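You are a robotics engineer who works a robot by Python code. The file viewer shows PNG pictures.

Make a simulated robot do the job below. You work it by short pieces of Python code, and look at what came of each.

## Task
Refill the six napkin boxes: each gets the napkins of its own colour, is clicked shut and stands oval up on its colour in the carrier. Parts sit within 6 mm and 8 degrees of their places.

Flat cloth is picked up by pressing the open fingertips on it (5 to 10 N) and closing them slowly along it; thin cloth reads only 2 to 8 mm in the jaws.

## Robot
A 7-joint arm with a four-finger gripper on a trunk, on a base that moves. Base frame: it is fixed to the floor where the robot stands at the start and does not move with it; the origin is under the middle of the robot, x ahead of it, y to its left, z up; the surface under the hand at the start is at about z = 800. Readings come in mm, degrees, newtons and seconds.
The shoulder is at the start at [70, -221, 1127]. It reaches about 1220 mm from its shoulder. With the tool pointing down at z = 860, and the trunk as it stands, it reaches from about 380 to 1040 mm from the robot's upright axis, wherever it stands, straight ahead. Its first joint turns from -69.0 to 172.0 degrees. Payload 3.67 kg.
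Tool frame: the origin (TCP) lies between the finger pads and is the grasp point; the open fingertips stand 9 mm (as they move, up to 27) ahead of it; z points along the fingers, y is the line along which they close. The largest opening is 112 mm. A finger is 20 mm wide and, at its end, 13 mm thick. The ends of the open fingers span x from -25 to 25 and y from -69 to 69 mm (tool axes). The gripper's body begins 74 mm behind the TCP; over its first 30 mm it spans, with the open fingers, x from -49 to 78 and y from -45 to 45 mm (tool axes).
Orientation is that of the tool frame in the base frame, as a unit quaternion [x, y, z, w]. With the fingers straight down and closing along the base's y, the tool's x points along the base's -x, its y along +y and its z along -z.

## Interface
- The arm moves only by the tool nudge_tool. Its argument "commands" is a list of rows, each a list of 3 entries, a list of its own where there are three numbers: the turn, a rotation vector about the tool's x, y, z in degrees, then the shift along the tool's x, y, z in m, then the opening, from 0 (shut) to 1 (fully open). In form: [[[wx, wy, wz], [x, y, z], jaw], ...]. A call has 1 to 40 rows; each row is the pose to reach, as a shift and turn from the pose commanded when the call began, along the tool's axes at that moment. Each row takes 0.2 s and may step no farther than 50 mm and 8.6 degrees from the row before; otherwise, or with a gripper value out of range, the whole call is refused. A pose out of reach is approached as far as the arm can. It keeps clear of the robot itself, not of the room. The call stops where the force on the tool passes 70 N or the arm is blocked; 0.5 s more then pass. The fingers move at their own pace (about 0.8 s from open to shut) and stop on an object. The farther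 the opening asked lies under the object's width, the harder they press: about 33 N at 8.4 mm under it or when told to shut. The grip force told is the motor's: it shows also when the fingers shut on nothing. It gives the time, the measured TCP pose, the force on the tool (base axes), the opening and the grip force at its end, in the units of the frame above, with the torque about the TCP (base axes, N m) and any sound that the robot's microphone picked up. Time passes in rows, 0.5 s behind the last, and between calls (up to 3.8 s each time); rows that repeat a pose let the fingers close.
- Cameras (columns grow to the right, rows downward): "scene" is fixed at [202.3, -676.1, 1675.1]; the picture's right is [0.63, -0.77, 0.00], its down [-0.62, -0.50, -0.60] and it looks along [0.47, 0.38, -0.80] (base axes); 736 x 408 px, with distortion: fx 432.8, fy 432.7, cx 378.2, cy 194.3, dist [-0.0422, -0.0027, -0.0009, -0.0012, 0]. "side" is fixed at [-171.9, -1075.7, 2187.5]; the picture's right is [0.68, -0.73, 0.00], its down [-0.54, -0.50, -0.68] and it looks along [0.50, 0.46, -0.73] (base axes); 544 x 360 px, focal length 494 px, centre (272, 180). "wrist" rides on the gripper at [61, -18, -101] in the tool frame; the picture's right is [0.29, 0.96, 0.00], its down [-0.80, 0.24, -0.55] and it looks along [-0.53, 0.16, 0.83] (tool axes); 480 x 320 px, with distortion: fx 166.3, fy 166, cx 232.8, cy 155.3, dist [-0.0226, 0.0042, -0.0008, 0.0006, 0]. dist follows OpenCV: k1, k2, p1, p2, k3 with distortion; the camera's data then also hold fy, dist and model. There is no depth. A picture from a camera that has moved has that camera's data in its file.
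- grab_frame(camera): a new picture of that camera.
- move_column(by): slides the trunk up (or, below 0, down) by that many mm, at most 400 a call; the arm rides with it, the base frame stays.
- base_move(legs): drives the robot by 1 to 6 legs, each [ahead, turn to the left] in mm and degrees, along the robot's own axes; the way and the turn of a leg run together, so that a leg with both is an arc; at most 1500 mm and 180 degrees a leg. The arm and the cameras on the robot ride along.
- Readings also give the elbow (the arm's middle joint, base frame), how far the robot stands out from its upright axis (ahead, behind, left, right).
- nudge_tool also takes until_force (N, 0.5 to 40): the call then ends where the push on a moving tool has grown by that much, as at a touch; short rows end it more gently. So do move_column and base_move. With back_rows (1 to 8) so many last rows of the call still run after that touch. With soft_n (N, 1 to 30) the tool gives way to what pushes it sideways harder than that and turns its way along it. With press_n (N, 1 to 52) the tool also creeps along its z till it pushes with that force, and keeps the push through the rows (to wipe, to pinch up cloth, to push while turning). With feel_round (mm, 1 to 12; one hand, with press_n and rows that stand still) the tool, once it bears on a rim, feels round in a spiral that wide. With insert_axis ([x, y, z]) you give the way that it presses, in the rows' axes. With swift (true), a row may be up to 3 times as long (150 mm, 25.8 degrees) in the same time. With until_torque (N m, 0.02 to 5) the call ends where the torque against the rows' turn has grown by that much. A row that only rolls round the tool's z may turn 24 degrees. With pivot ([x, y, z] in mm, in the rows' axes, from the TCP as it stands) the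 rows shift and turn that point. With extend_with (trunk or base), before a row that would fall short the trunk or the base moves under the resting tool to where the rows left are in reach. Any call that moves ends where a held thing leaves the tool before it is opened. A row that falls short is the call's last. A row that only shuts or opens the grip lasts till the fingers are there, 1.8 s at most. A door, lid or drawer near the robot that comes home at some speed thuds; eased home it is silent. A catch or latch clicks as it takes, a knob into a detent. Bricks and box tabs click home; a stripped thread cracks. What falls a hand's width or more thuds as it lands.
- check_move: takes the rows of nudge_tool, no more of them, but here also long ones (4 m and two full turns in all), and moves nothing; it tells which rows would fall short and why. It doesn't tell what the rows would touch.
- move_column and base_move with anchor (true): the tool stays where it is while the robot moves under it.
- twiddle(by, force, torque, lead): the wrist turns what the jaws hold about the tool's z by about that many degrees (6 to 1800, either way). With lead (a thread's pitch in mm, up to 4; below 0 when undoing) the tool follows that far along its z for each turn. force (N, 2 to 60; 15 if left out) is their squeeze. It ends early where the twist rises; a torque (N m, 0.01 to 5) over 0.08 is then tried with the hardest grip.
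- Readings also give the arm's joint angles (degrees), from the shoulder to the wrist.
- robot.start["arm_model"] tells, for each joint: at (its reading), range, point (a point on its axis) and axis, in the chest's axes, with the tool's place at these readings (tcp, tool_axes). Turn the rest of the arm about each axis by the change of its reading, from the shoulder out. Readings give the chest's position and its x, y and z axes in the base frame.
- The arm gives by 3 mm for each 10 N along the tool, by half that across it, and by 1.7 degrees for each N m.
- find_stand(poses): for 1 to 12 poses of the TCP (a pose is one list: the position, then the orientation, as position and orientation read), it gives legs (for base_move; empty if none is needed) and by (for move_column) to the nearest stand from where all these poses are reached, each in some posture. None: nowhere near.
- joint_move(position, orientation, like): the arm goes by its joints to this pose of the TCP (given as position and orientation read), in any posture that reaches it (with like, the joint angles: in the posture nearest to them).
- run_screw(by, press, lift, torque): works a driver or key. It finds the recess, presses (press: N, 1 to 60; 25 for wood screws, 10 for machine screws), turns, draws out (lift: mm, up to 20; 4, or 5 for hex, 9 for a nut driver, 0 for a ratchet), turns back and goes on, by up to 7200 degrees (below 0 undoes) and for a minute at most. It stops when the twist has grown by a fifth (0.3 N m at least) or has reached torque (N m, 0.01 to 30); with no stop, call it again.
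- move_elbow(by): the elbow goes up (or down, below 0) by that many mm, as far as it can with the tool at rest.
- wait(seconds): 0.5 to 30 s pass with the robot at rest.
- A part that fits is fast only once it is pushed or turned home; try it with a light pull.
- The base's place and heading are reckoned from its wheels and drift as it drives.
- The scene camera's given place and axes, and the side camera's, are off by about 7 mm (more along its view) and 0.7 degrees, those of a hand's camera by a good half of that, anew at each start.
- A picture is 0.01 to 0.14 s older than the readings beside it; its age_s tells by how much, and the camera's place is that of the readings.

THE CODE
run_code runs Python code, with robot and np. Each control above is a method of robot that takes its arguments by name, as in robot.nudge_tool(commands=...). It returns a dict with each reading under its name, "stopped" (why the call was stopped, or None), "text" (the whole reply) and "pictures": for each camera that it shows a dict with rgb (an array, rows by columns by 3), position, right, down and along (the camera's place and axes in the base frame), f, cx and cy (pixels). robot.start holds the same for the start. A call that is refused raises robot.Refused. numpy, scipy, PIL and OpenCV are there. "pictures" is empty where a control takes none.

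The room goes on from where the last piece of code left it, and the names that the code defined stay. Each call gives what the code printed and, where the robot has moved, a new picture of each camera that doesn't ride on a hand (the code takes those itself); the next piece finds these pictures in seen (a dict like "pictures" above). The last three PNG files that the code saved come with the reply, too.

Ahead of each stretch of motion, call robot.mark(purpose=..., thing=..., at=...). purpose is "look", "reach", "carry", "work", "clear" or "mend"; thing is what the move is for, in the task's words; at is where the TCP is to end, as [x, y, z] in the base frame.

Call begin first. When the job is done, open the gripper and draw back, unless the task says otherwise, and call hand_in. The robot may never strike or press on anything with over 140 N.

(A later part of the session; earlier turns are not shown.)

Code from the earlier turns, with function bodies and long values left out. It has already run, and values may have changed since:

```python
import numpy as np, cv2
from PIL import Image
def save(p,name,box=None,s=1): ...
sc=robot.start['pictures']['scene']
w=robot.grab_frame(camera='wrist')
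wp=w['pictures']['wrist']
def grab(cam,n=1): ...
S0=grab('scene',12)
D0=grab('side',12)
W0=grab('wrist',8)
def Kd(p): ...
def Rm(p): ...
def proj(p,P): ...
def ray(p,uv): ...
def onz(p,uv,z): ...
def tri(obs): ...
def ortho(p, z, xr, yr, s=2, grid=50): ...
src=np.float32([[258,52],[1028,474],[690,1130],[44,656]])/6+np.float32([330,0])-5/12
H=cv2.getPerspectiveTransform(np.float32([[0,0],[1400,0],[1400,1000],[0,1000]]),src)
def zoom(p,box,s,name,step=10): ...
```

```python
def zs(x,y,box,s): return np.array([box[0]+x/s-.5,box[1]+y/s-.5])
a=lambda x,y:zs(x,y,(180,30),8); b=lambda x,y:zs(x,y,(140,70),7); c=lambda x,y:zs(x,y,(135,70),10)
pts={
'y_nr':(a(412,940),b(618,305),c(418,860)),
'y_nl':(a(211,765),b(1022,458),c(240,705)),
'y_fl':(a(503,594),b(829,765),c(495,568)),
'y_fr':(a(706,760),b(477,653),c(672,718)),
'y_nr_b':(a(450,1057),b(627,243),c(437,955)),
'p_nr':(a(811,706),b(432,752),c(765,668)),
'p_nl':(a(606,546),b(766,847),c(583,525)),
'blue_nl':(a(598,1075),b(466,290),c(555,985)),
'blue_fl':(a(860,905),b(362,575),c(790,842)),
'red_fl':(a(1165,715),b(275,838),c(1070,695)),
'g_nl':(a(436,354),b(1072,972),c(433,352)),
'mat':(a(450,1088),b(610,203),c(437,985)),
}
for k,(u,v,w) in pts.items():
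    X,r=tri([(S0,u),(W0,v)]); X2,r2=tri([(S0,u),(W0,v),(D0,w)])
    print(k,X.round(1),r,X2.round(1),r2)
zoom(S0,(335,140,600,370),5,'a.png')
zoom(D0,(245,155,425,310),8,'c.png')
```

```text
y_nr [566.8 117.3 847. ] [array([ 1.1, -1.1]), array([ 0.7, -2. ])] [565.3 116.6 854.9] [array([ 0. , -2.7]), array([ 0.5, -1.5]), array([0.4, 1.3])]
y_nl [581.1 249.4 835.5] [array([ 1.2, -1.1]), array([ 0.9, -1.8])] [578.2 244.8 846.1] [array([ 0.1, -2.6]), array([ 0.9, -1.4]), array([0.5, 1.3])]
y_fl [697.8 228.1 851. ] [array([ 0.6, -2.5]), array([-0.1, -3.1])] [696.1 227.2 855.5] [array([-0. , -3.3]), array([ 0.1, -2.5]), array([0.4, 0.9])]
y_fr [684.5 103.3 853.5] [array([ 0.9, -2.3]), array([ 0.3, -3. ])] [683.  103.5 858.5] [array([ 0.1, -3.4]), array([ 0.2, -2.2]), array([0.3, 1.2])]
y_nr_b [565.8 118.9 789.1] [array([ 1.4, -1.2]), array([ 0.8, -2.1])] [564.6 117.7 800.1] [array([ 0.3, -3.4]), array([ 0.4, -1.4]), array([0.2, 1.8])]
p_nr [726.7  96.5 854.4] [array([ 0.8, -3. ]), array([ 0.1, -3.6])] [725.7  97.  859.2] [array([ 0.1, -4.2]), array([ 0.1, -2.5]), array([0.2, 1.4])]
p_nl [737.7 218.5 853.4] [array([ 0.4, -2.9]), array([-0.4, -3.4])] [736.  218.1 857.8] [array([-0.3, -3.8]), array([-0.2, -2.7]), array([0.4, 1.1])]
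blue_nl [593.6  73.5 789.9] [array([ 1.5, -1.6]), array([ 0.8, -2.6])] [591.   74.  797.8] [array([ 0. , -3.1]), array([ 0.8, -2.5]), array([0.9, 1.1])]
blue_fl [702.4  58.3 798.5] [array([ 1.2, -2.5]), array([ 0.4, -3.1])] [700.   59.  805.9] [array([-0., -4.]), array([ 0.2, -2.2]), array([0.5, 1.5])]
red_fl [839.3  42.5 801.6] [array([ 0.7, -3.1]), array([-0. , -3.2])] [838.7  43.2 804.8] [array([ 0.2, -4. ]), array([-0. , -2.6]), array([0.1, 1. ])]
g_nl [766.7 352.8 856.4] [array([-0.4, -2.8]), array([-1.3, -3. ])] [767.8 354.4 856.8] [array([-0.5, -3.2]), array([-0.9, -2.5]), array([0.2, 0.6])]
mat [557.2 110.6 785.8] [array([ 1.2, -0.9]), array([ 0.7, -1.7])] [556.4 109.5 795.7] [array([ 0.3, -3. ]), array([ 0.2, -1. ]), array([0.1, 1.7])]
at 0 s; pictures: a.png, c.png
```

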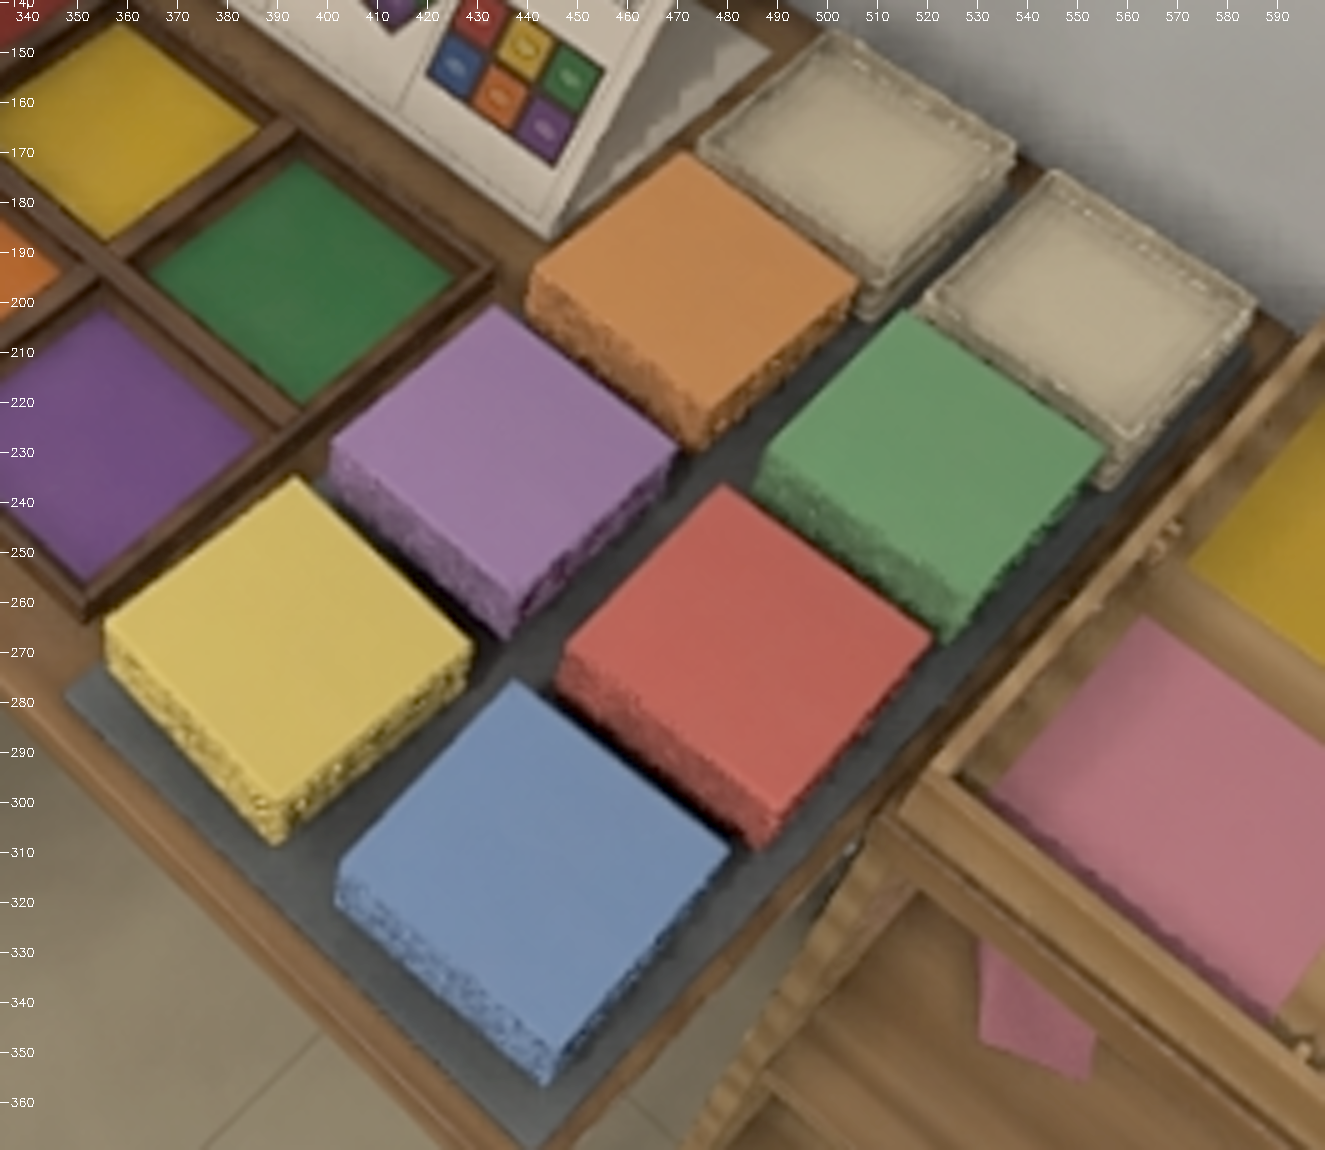

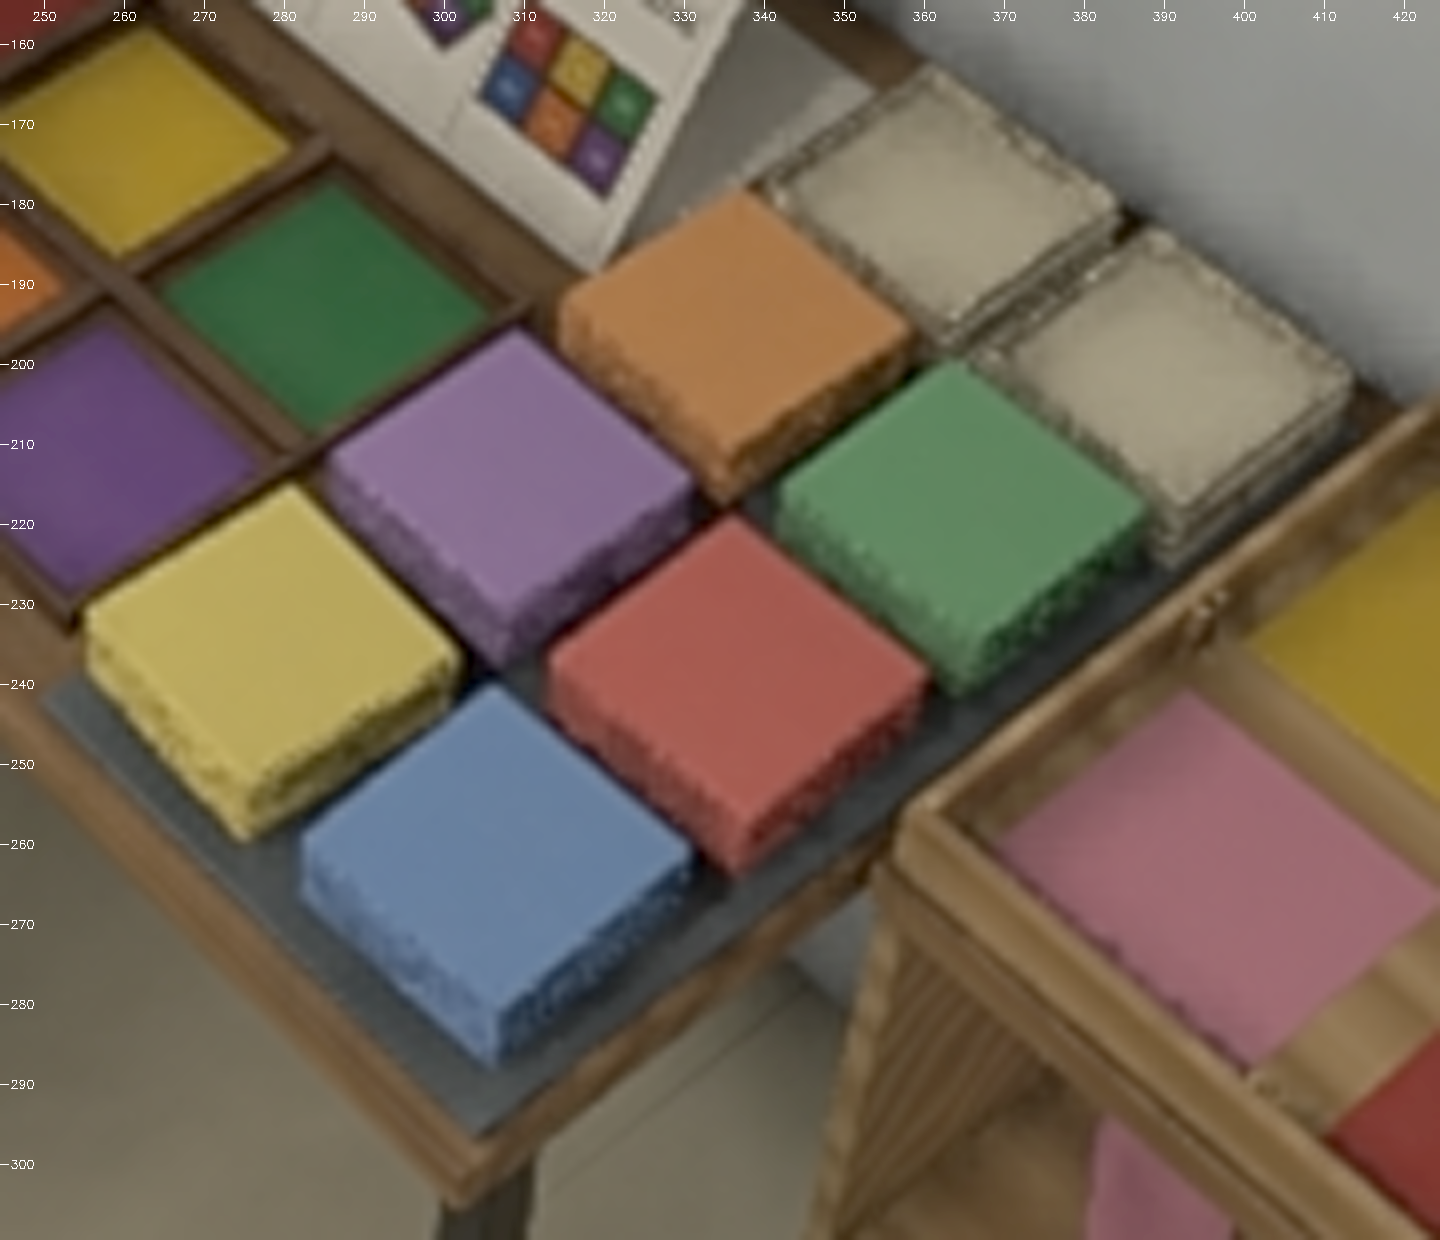

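```python
from scipy.ndimage import map_coordinates, gaussian_filter1d
from scipy.optimize import least_squares
from scipy.spatial.transform import Rotation as Rot
def samp(p,uv):
    im=p['rgb'].astype(float)
    return np.stack([map_coordinates(im[...,k],[uv[...,1],uv[...,0]],order=1,mode='nearest') for k in range(3)],-1)
def edge_pts(p,A,B,w=2.0,m=0.15,n=None):
    A=np.array(A,float);B=np.array(B,float);L=np.linalg.norm(B-A);d=(B-A)/L;nn=np.array([-d[1],d[0]])
    n=n or max(5,int(L*(1-2*m)))
    ts=np.linspace(m,1-m,n); ss=np.arange(-w-1.5,w+1.51,0.1)
    uv=A+ts[:,None,None]*(B-A)+ss[None,:,None]*nn
    v=samp(p,uv); v=gaussian_filter1d(v,1.0,axis=0); g=np.linalg.norm(gaussian_filter1d(v,5,axis=1,order=1),axis=2)
    g[:,np.abs(ss)>w]=0
    k=g.argmax(1)
    return A+ts[:,None]*(B-A)+ss[k][:,None]*nn
def undist(p,uv):
    K,d=Kd(p); return cv2.undistortPointsIter(np.array(uv,float).reshape(-1,1,2),K,d,None,K,(3,50,1e-9)).reshape(-1,2)
def redist(p,uv):
    K,d=Kd(p); uv=np.array(uv,float).reshape(-1,2); n=np.c_[(uv[:,0]-K[0,2])/K[0,0],(uv[:,1]-K[1,2])/K[1,1],np.ones(len(uv))]
    return cv2.projectPoints(n,np.zeros(3),np.zeros(3),K,d)[0].reshape(-1,2)
def quad(p,C,w=1.5,it=2):
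    C=np.array(C,float)
    for _ in range(it):
        Ls=[]
        for i in range(4):
            e=undist(p,edge_pts(p,C[i],C[(i+1)%4],w))
            vx,vy,x0,y0=cv2.fitLine(e.astype(np.float32),cv2.DIST_HUBER,0.3,.01,.01).ravel()
            Ls.append(np.array([-vy,vx,vy*x0-vx*y0],float))
        Q=[np.cross(Ls[i-1],Ls[i]) for i in range(4)]
        C=redist(p,[q[:2]/q[2] for q in Q])
    return C
a=lambda x,y:zs(x,y,(335,140),5); c=lambda x,y:zs(x,y,(245,155),8)
# order: near-right, near-left, far-left, far-right (seen from robot)
NS={'yellow':[a(275,800),a(104,622),a(295,476),a(474,648)],
'purple':[a(512,597),a(330,443),a(495,303),a(680,447)],
'orange':[a(700,413),a(530,270),a(685,150),a(858,285)],
'blue':[a(551,1052),a(340,862),a(513,678),a(732,850)],
'red':[a(772,808),a(566,647),a(723,483),a(932,637)],
'green':[a(958,600),a(768,447),a(906,310),a(1107,453)]}
ND={'yellow':[c(245,797),c(86,622),c(291,483),c(460,655)],
'purple':[c(510,613),c(327,455),c(517,328),c(694,483)],
'orange':[c(730,453),c(560,305),c(745,187),c(910,325)],
'blue':[c(497,1022),c(301,843),c(495,683),c(692,850)],
'red':[c(740,832),c(549,658),c(735,513),c(927,675)],
'green':[c(968,655),c(778,487),c(955,358),c(1147,512)]}
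NSq={k:quad(S0,v) for k,v in NS.items()}; NDq={k:quad(D0,v,1.0) for k,v in ND.items()}
def desc(P):
    P=np.array(P); s=[np.linalg.norm(P[i]-P[(i+1)%4]) for i in range(4)]
    d=(P[3]-P[0])+(P[2]-P[1]); e=(P[1]-P[0])+(P[2]-P[3])
    return P.mean(0).round(1),np.round(s,1),round(np.degrees(np.arctan2(d[1],d[0])),1),round(np.degrees(np.arctan2(-e[0],e[1])),1)
for k in NS:
    print(k,desc(onz(S0,NSq[k],838)),desc(onz(D0,NDq[k],838)))
zoom(S0,(245,110,440,270),7,'a.png')
zoom(D0,(185,130,315,240),10,'c.png')
zoom(W0,(0,0,220,220),6,'b.png')
```

```text
yellow (array([ 559.8, -422.3,  838. ]), array([112.4, 113.3, 113.7, 113.2]), np.float64(-10.2), np.float64(-9.3)) (array([ 572.5, -406.9,  838. ]), array([116.9, 114.5, 116.6, 115.1]), np.float64(-9.1), np.float64(-9.5))
purple (array([ 699. , -440.2,  838. ]), array([113.3, 111.6, 112.9, 113.3]), np.float64(-7.0), np.float64(-6.7)) (array([ 710.9, -422.6,  838. ]), array([114.7, 113. , 113.5, 113.1]), np.float64(-6.3), np.float64(-6.5))
orange (array([ 837.9, -456.6,  838. ]), array([112.3, 110.4, 111.8, 113.2]), np.float64(-8.9), np.float64(-9.0)) (array([ 848.3, -438.6,  838. ]), array([112.1, 111.4, 115.1, 116.4]), np.float64(-8.6), np.float64(-10.1))
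blue (array([ 544.1, -562.6,  838. ]), array([111.8, 113.4, 113.1, 112.8]), np.float64(-4.3), np.float64(-3.6)) (array([ 556.7, -544.2,  838. ]), array([113.3, 116.9, 111.7, 112.4]), np.float64(-4.3), np.float64(-2.8))
red (array([ 682.6, -579.8,  838. ]), array([112.9, 113.7, 112.7, 113.8]), np.float64(-4.9), np.float64(-4.4)) (array([ 694.4, -561. ,  838. ]), array([113.9, 115.1, 114.3, 114.4]), np.float64(-5.0), np.float64(-4.1))
green (array([ 821.5, -595.8,  838. ]), array([112.8, 112.4, 113.3, 113.3]), np.float64(-6.0), np.float64(-5.9)) (array([ 831.3, -576.2,  838. ]), array([114.2, 114.7, 114.8, 116.2]), np.float64(-5.8), np.float64(-5.5))
at 0 s; pictures: a.png, c.png, b.png
```

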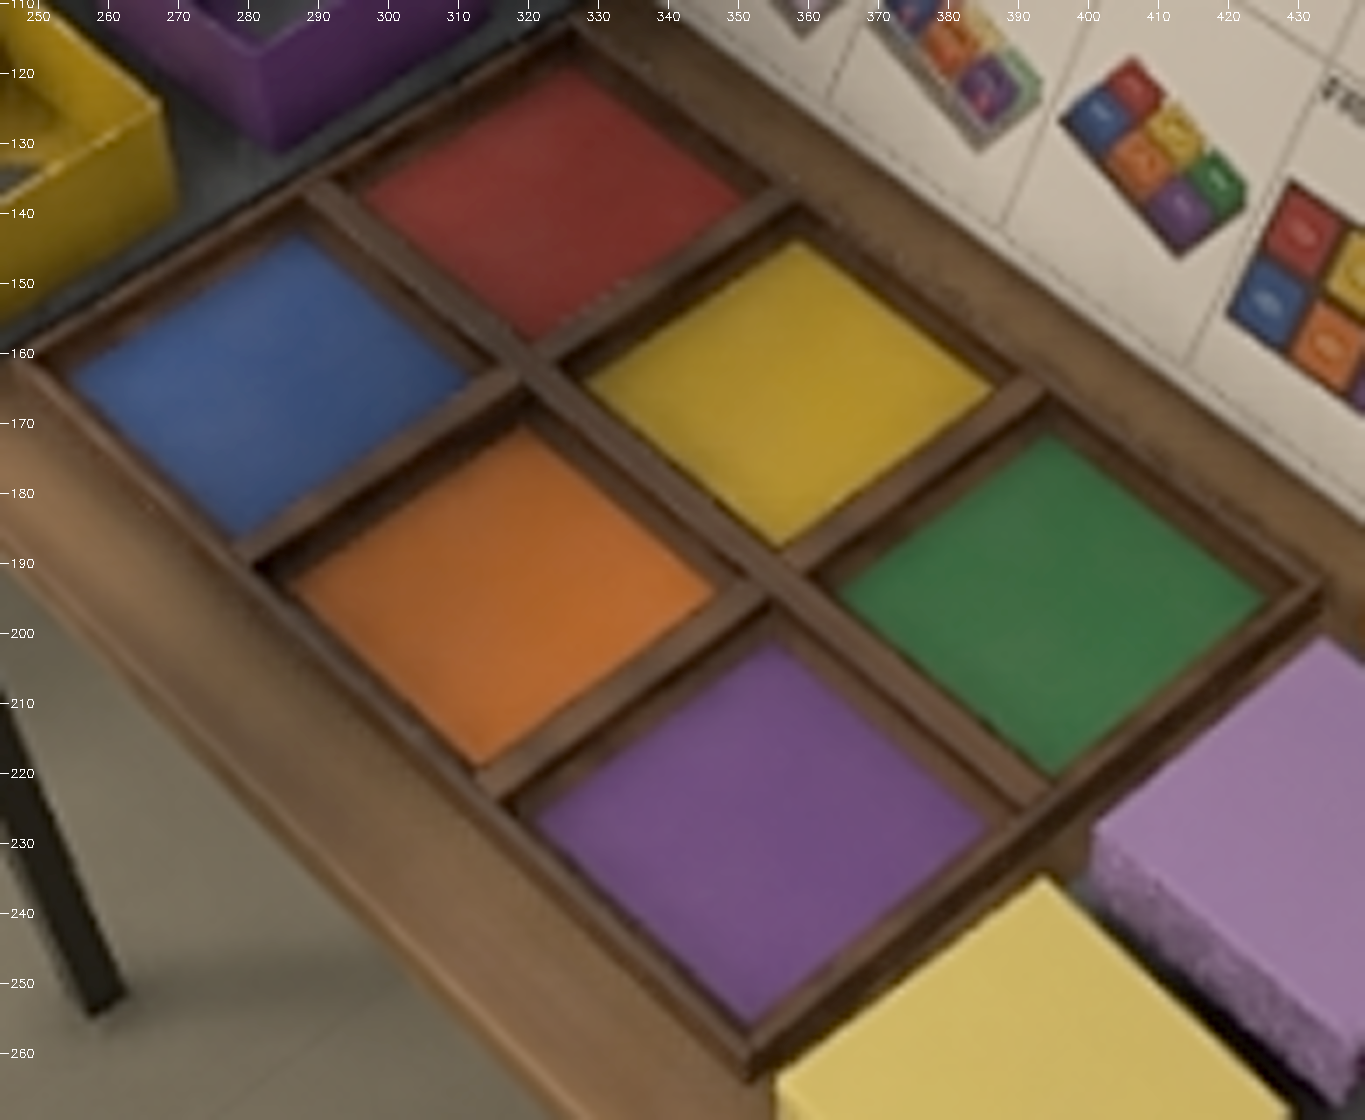

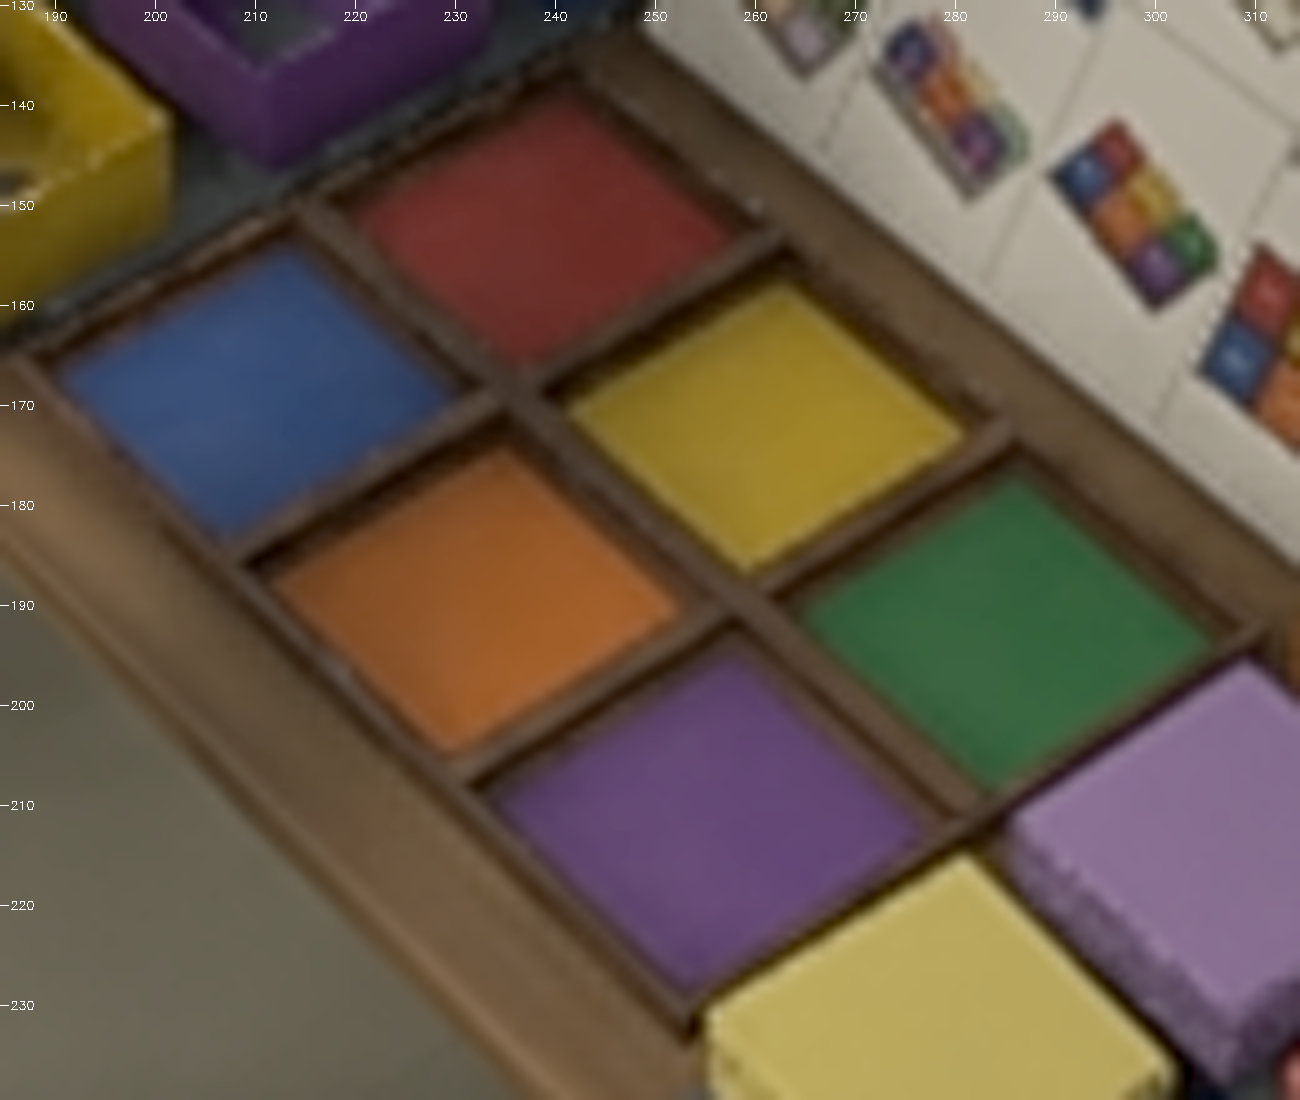

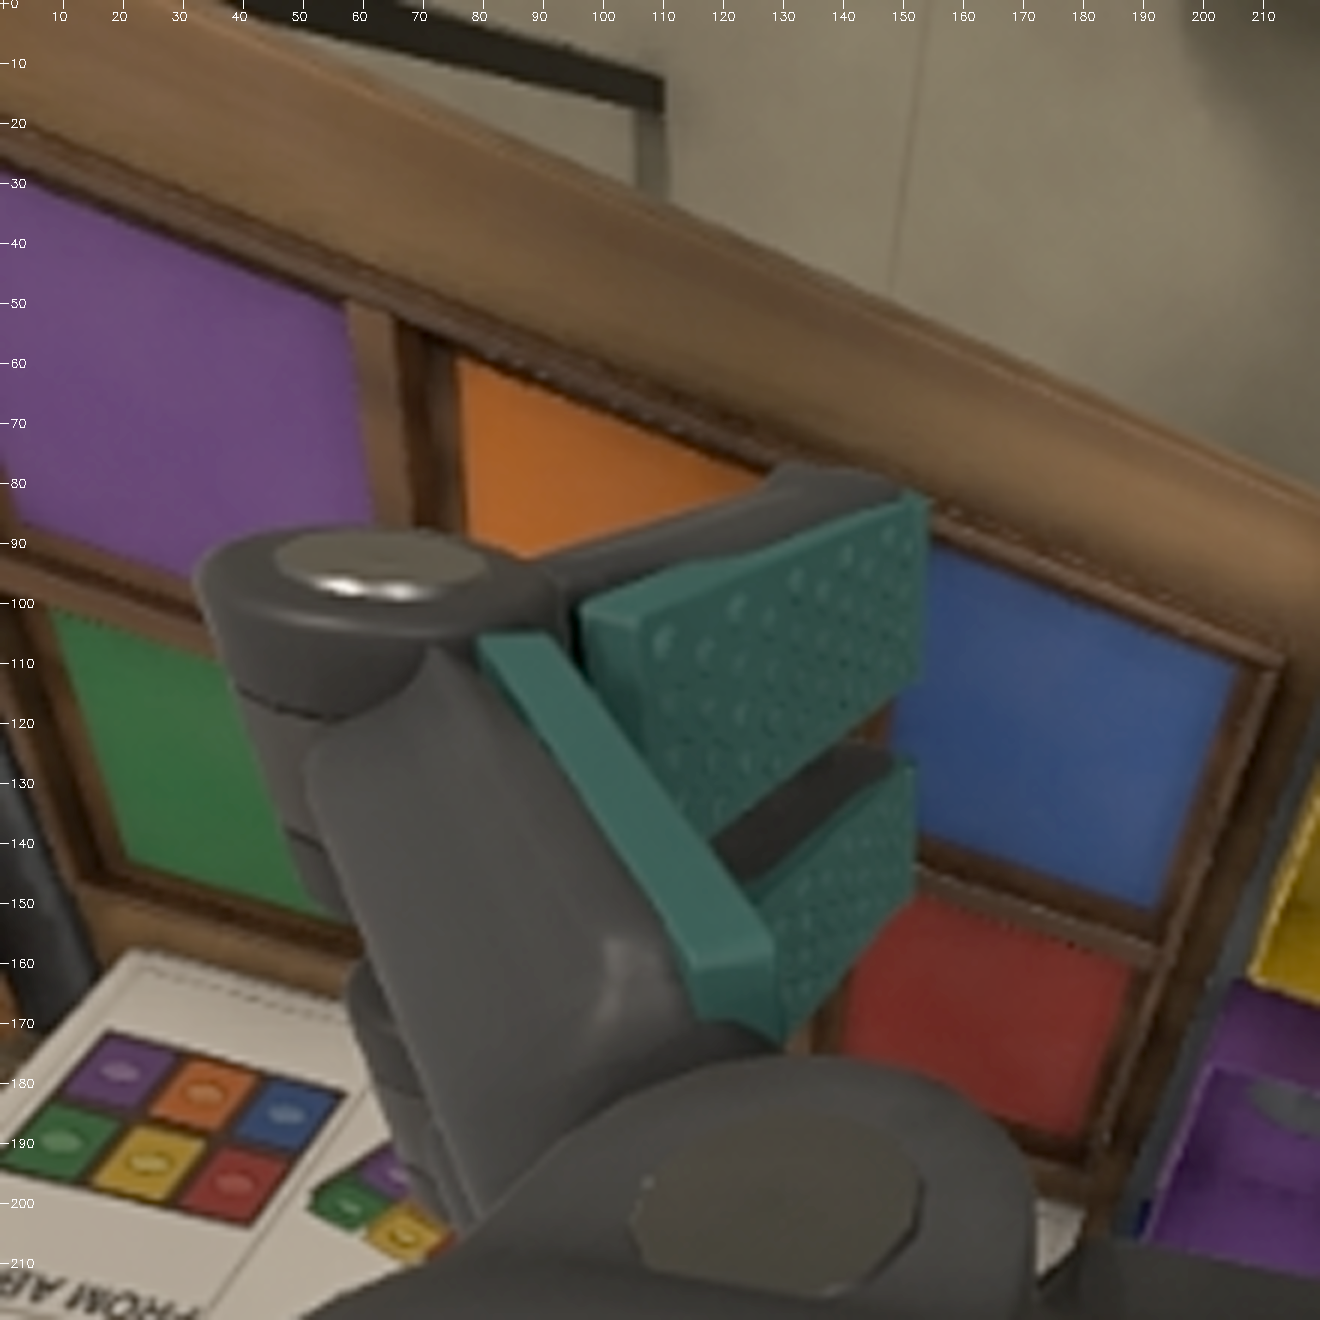

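```python
a=lambda x,y:zs(x,y,(335,140),5); c=lambda x,y:zs(x,y,(245,155),8)
NSb={'yellow':a(275,848),'purple':a(507,642),'orange':a(693,457),'blue':a(545,1088),'red':a(760,852),'green':a(945,645)}
NDb={'yellow':c(245,843),'purple':c(505,668),'orange':c(725,505),'blue':c(493,1070),'red':c(735,880),'green':c(960,703)}
for k in NS:
    for p,q,bb in((S0,NSq,NSb),(D0,NDq,NDb)):
        B=onz(p,bb[k],802)[0]
        r=least_squares(lambda h:proj(p,B+[0,0,h[0]])-q[k][0],[40.])
        print(k,r.x.round(1),r.fun.round(1),end=' | ')
    print()
zoom(S0,(345,225,495,365),9,'a.png')
```

```text
yellow [44.2] [0.3 0. ] | yellow [34.] [-0.2 -0. ] | 
purple [40.1] [0.2 0. ] | purple [36.9] [0.4 0. ] | 
orange [39.2] [-0. -0.] | orange [35.5] [1.2 0.2] | 
blue [45.2] [0.3 0.1] | blue [40.8] [0.1 0. ] | 
red [38.7] [-0.2 -0.1] | red [39.1] [-0.1 -0. ] | 
green [39.] [-0.2 -0.1] | green [37.6] [0.3 0.1] |
at 0 s; pictures: a.png
```

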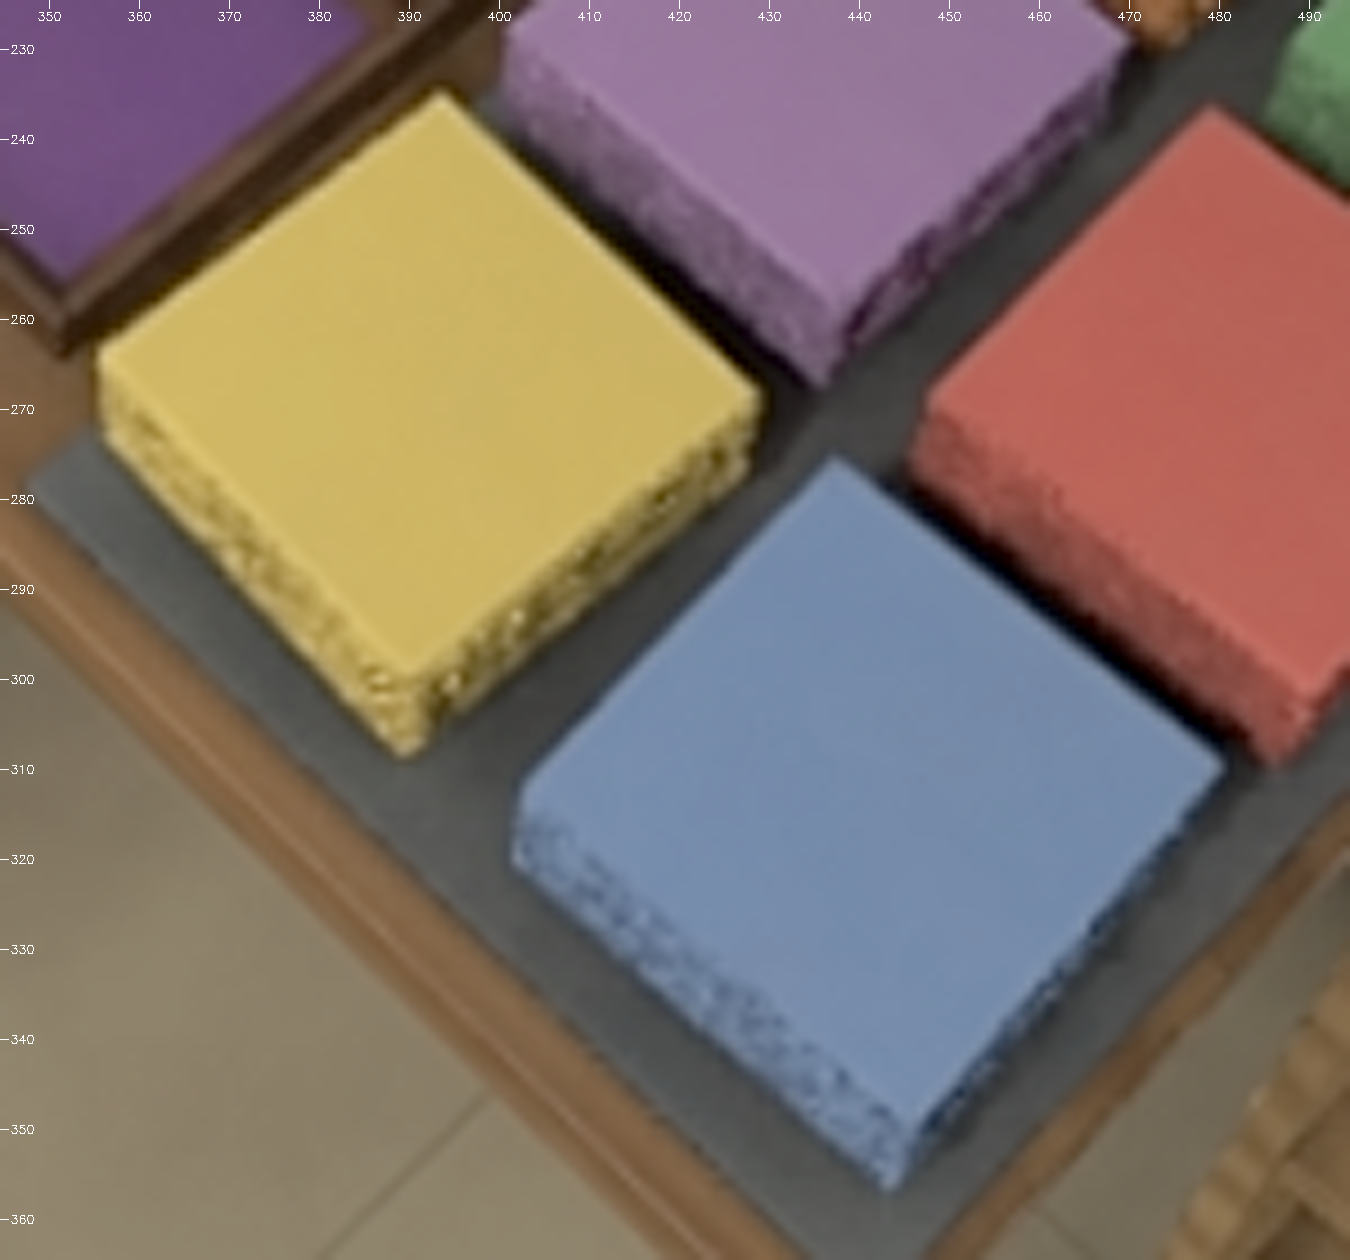

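```python
import copy, json
def Rz(d): 
    t=np.radians(d); return np.array([[np.cos(t),-np.sin(t),0],[np.sin(t),np.cos(t),0],[0,0,1.]])
def sq(x,y,z,yaw,s,s2=None):
    s2=s if s2 is None else s2
    return np.array([[-s,-s2,0],[-s,s2,0],[s,s2,0],[s,-s2,0]])/2@Rz(yaw).T+[x,y,z]
def corr(p,v):
    q=dict(p); R=Rm(p); U,_,Vt=np.linalg.svd(R); R=U@Vt
    q['position']=np.array(p['position'])+np.array(v[:3])@R
    R2=Rot.from_rotvec(np.radians(v[3:6])).as_matrix().T@R
    q['right'],q['down'],q['along']=R2
    return q
CELL={'red':(1,1),'yellow':(1,0),'green':(1,-1),'blue':(-1,1),'orange':(-1,0),'purple':(-1,-1)}
COL=list(CELL)
a=lambda x,y:zs(x,y,(245,110),7); c=lambda x,y:zs(x,y,(185,130),10); b=lambda x,y:zs(x,y,(0,0),6)
# point observations (camera, fn(params)->3D, pixel, sigma)
M=dict(zt=800.,cx=685.,cy=-140.,cyaw=-6.7,P=139.,Sp=112.,zp=4.,Sn=112.,Hn=40.,Sc=122.,Hc=60.,zm=2.)
for k in NS:
    d=desc(onz(S0,NSq[k],838)); M['n_'+k+'_x'],M['n_'+k+'_y'],M['n_'+k+'_a']=d[0][0],d[0][1],d[2]
for k,v in dict(yellow=(630,173,-7),purple=(790,150,-5),blue=(915,135,-7),orange=(645,315,-7),green=(805,295,-10),red=(935,280,-5)).items():
    M['c_'+k+'_x'],M['c_'+k+'_y'],M['c_'+k+'_a']=map(float,v)
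for cam in 'SDW':
    for i in range(6): M[cam+str(i)]=0.
def cellc(M,k):
    i,j=CELL[k]; return np.array([M['cx'],M['cy'],0])+Rz(M['cyaw'])@[i*M['P']/2,j*M['P'],0]
def patch(M,k): p=cellc(M,k); return sq(p[0],p[1],M['zt']+M['zp'],M['cyaw'],M['Sp'])
def nap(M,k,top=1): return sq(M['n_'+k+'_x'],M['n_'+k+'_y'],M['zt']+M['zm']+top*M['Hn'],M['n_'+k+'_a'],M['Sn'])
def cov(M,k,top=1): return sq(M['c_'+k+'_x'],M['c_'+k+'_y'],M['zt']+M['zm']+top*M['Hc'],M['c_'+k+'_a'],M['Sc'])
def camc(M,tag,p): return corr(p,[M[tag[0]+str(i)] for i in range(6)])
IM={'S0':S0,'D0':D0,'W0':W0}
OB=[]
def ob(im,f,k,i,uv,s=0.5,**kw): OB.append((im,(lambda M,f=f,k=k,i=i,kw=kw:f(M,k,**kw)[i]),np.array(uv),s))
for k in NS:
    for i in range(4): ob('S0',nap,k,i,NSq[k][i],.3); ob('D0',nap,k,i,NDq[k][i],.5)
    ob('S0',nap,k,0,NSb[k],.8,top=0); ob('D0',nap,k,0,NDb[k],.8,top=0)
for k,i,uv in [('blue',2,a(297,230)),('red',2,a(572,65)),('yellow',2,a(797,238)),('green',2,a(1046,432)),('orange',2,a(522,424)),('purple',2,a(775,638)),('yellow',1,a(582,384)),('green',1,a(836,597)),('orange',1,a(290,590)),('purple',1,a(532,822)),('yellow',3,a(993,389)),('green',3,a(1269,601)),('orange',3,a(718,594)),('purple',3,a(990,827))]: ob('S0',patch,k,i,uv)
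for k,i,uv in [('blue',2,c(290,242)),('red',2,c(568,95)),('yellow',2,c(790,280)),('green',2,c(1017,472)),('orange',2,c(508,443)),('purple',2,c(737,652))]: ob('D0',patch,k,i,uv)
for k,i,uv in [('green',3,b(125,860)),('purple',3,b(18,525))]: ob('W0',patch,k,i,uv)
a=lambda x,y:zs(x,y,(180,30),8); b=lambda x,y:zs(x,y,(140,70),7); c=lambda x,y:zs(x,y,(135,70),10)
for k,i,uv in [('blue',2,b(362,575)),('red',2,b(275,838))]: ob('W0',patch,k,i,uv)
CS={'yellow':[a(412,940),a(211,765),a(503,594),a(706,760)],'purple':[a(811,706),a(606,546),a(868,393),a(1078,540)],'blue':[a(1145,505),a(936,358),a(1178,228),None],'green':[a(605,512),a(436,354),a(698,229),a(872,362)],'red':[a(905,340),a(733,203),a(972,87),a(1152,215)],'orange':[None,a(43,556),a(320,406),a(506,548)]}
CD={'yellow':[c(418,860),c(240,705),c(495,568),c(672,718)],'purple':[c(765,668),c(583,525),c(817,400),c(990,538)],'blue':[c(1055,508),c(875,378),c(1095,268),None],'green':[None,c(433,352),c(662,249),c(820,380)],'red':[c(855,360),c(697,228),c(913,124),c(1070,250)],'orange':[None,c(88,522),None,c(500,535)]}
CW={'yellow':[b(618,305),b(1022,458),b(829,765),b(477,653)],'purple':[b(432,752),b(766,847),None,None],'green':[None,b(1072,972),None,None],'orange':[b(1050,520),None,b(1255,795),b(860,805)]}
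CW['orange'][2]=None
for im,CC in (('S0',CS),('D0',CD),('W0',CW)):
    for k,v in CC.items():
        for i,uv in enumerate(v):
            if uv is not None: ob(im,cov,k,i,uv)
for k,i,uv in [('yellow',0,a(450,1057)),('yellow',3,a(724,880)),('purple',0,a(835,818)),('purple',3,a(1080,655)),('blue',0,a(1160,620))]: ob('S0',cov,k,i,uv,top=0)
ob('W0',cov,'yellow',0,b(627,243),top=0); ob('W0',cov,'yellow',1,b(965,372),top=0)
PRI={'zt':(800,5),'zm':(2,1),'zp':(4,2)}
for cam,(s1,s2) in dict(S=(5,.5),D=(5,.5),W=(2.5,.3)).items():
    for i in range(6): PRI[cam+str(i)]=(0,(s1*(1.6 if i==2 else 1)) if i<3 else s2)
def solve(M,free,OB,EO=[],PRI=PRI,verbose=True):
    def res(x):
        m=dict(M); m.update(zip(free,x)); cams={}
        def cm(im):
            if im not in cams: cams[im]=camc(m,im,IM[im])
            return cams[im]
        r=[(proj(cm(im),f(m))-uv)/s for im,f,uv,s in OB]
        for im,f,pts,s in EO:
            A,B=f(m); p=cm(im); n=np.cross(A-p['position'],B-p['position']); n=Rm(p)@n; n/=np.linalg.norm(n[:2])
            r.append((pts@n)*p['f']/s)
        r.append([(m[k]-v)/s for k,(v,s) in PRI.items() if k in free])
        return np.concatenate(r)
    o=least_squares(res,[M[k] for k in free],loss='soft_l1',f_scale=1.5)
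    sd=np.sqrt(np.diag(np.linalg.pinv(o.jac.T@o.jac)))
    m=dict(M); m.update(zip(free,map(float,o.x)))
    if verbose: print('rms',np.sqrt(np.mean(o.fun**2)).round(2),len(o.fun)); print(', '.join(f'{k}={v:.1f}±{s:.1f}' for k,v,s in zip(free,o.x,sd)))
    return m
M=solve(M,list(M),OB)
print(robot.check_move(commands=[[[0,0,0],[-0.45,-0.58,0.19],1]]))
```

```text
rms 0.7 305
zt=805.1±4.1, cx=691.2±3.8, cy=-136.1±2.9, cyaw=-6.5±0.2, P=139.7±0.8, Sp=110.3±0.8, zp=2.9±1.5, Sn=112.2±0.7, Hn=39.7±1.3, Sc=118.3±0.8, Hc=56.0±1.0, zm=2.4±1.0, n_yellow_x=565.7±3.5, n_yellow_y=-414.2±3.2, n_yellow_a=-9.5±0.3, n_purple_x=704.0±3.9, n_purple_y=-430.9±3.4, n_purple_a=-6.6±0.3, n_orange_x=842.0±4.5, n_orange_y=-446.4±3.7, n_orange_a=-8.8±0.4, n_blue_x=550.3±3.7, n_blue_y=-552.9±3.6, n_blue_a=-3.8±0.3, n_red_x=687.8±4.0, n_red_y=-569.2±3.8, n_red_a=-4.6±0.3, n_green_x=825.7±4.6, n_green_y=-584.5±4.1, n_green_a=-5.8±0.3, c_yellow_x=626.4±3.7, c_yellow_y=168.1±3.0, c_yellow_a=-5.1±0.4, c_purple_x=786.8±4.3, c_purple_y=151.5±3.2, c_purple_a=-4.7±0.5, c_blue_x=934.7±4.9, c_blue_y=134.9±3.6, c_blue_a=-5.3±0.6, c_orange_x=652.5±4.0, c_orange_y=303.5±3.6, c_orange_a=-5.0±0.5, c_green_x=813.0±4.6, c_green_y=282.3±3.8, c_green_a=-7.9±0.6, c_red_x=948.4±5.1, c_red_y=267.6±4.0, c_red_a=-7.7±0.6, S0=-1.6±3.3, S1=-4.4±3.4, S2=7.6±5.4, S3=0.4±0.1, S4=-0.1±0.2, S5=-0.2±0.2, D0=1.4±4.3, D1=-0.4±4.1, D2=-9.0±9.0, D3=-0.1±0.1, D4=-0.0±0.2, D5=-0.1±0.2, W0=-0.3±2.4, W1=-1.7±2.6, W2=3.0±3.8, W3=0.4±0.3, W4=-0.1±0.2, W5=0.2±0.2
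{'stopped': None, 'text': 'every row is in reach', 'every row is in reach': '', 'pictures': {}}
at 0 s; pictures: scene, side
```

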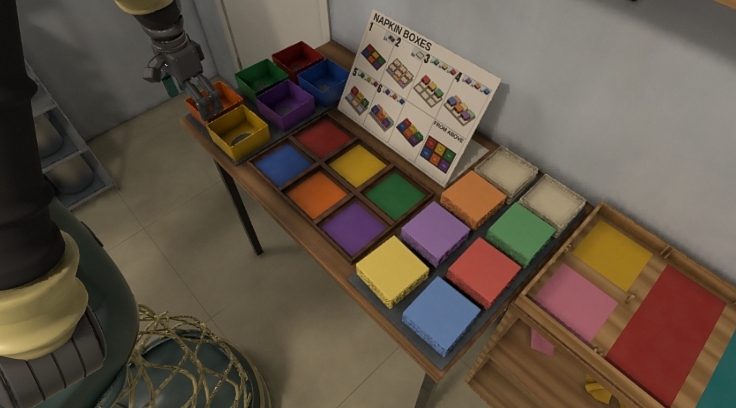

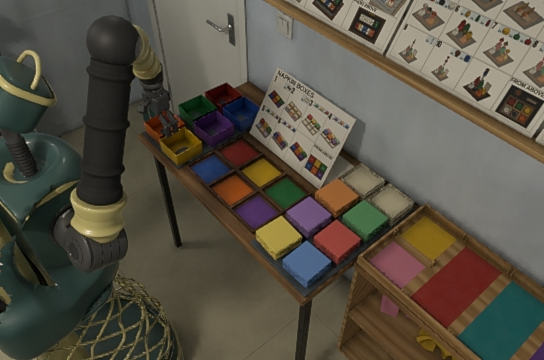

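```python
Sc_=camc(M,'S',S0); Dc_=camc(M,'D',D0)
zt=M['zt']
cb=onz(Sc_,[zs(44,656,(330,0),6),zs(690,1130,(330,0),6)],zt); print('card foot',cb.round())
# top corners: lie in the vertical planes through the foot ends, square to the foot
d=(cb[0]-cb[1]); d/=np.linalg.norm(d)
ct=[]
for uv,f in zip([zs(258,52,(330,0),6),zs(1028,474,(330,0),6)],cb):
    r=ray(Sc_,uv)[0]; t=((f-Sc_['position'])@d)/(r@d); ct.append(Sc_['position']+t*r)
ct=np.array(ct); print('card top',ct.round(), proj(Dc_,ct).round())
a=lambda x,y:zs(x,y,(430,135),8)
BS={'A':[a(648,503),a(355,268),a(572,87),a(868,270)],'B':[a(1045,750),a(715,517),a(927,310),a(1252,525)]}
BSb={'A':a(625,557),'B':a(1005,828)}
for k in BS:
    B=onz(Sc_,BSb[k],zt+2)[0]
    r=least_squares(lambda h:proj(Sc_,B+[0,0,h[0]])-BS[k][0],[40.]); print(k,r.x,r.fun)
    print(desc(onz(Sc_,BS[k],zt+2+33)))
print('table',onz(Sc_,[(181,118),(331,40),(443,379),(593,207)],zt).round())
print('mats',onz(Sc_,[(185,115),(236,165.5),(347.5,278.5),(441,369),(585,209)],zt+2).round())
AM=robot.start['arm_model']
def fk(q,chest=np.array([1.3,-.9,1126.4])):
    R=np.eye(3);t=np.zeros(3);pts=[]
    for i in range(7):
        p=np.array(AM['point'][i]);ax=np.array(AM['axis'][i]);ax=ax/np.linalg.norm(ax)
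        pts.append(R@p+t)
        Ri=Rot.from_rotvec(ax*np.radians(q[i]-AM['at'][i])).as_matrix()
        t=R@(p-Ri@p)+t;R=R@Ri
    pts.append(R@np.array(AM['tcp'])+t)
    return np.array(pts)+chest,R@np.array(AM['tool_axes']).T
print(fk(AM['at'])[0].round())
print(fk([0]*7)[0].round(),fk([0]*7)[1].round(2))
Image.fromarray(ortho(Sc_,zt,(380,1150),(-750,450),1.2)).save('o.png')
save(D0,'d.png',None,2.5)
```

```text
card foot [[ 891.   50.  805.]
 [ 845. -366.  805.]]
card top [[1041.   34. 1065.]
 [ 988. -382. 1070.]] [[277.  67.]
 [354. 119.]]
A [28.05974616] [-0.13345159 -0.05373742]
(array([ 969.6, -465. ,  840.1]), array([121.1, 115.7, 114.5, 128.7]), np.float64(-5.4), np.float64(-8.3))
B [40.20435585] [0.72622799 0.44649158]
(array([ 956.3, -601.3,  840.1]), array([115.8, 117.6, 116.8, 117.1]), np.float64(-6.6), np.float64(-7.2))
table [[ 571.  379.  805.]
 [1141.  311.  805.]
 [ 456. -628.  805.]
 [1032. -688.  805.]]
mats [[ 585.  379.  807.]
 [ 554.  104.  807.]
 [ 497. -345.  807.]
 [ 468. -614.  807.]
 [1011. -675.  807.]]
[[  71. -137. 1126.]
 [  71. -222. 1126.]
 [ 130. -211. 1270.]
 [ 293. -161. 1594.]
 [ 384.  -65. 1509.]
 [ 527.  112. 1274.]
 [ 527.  112. 1220.]
 [ 527.  112. 1053.]]
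[[  71. -137. 1126.]
 [  71. -222. 1127.]
 [  71. -222.  970.]
 [  35. -222.  606.]
 [  71. -222.  453.]
 [  71. -222.  127.]
 [  71. -222.   72.]
 [  71. -222.  -95.]] [[-1. -0.  0.]
 [-0.  1. -0.]
 [-0. -0. -1.]]
at 0 s; pictures: o.png, d.png
```

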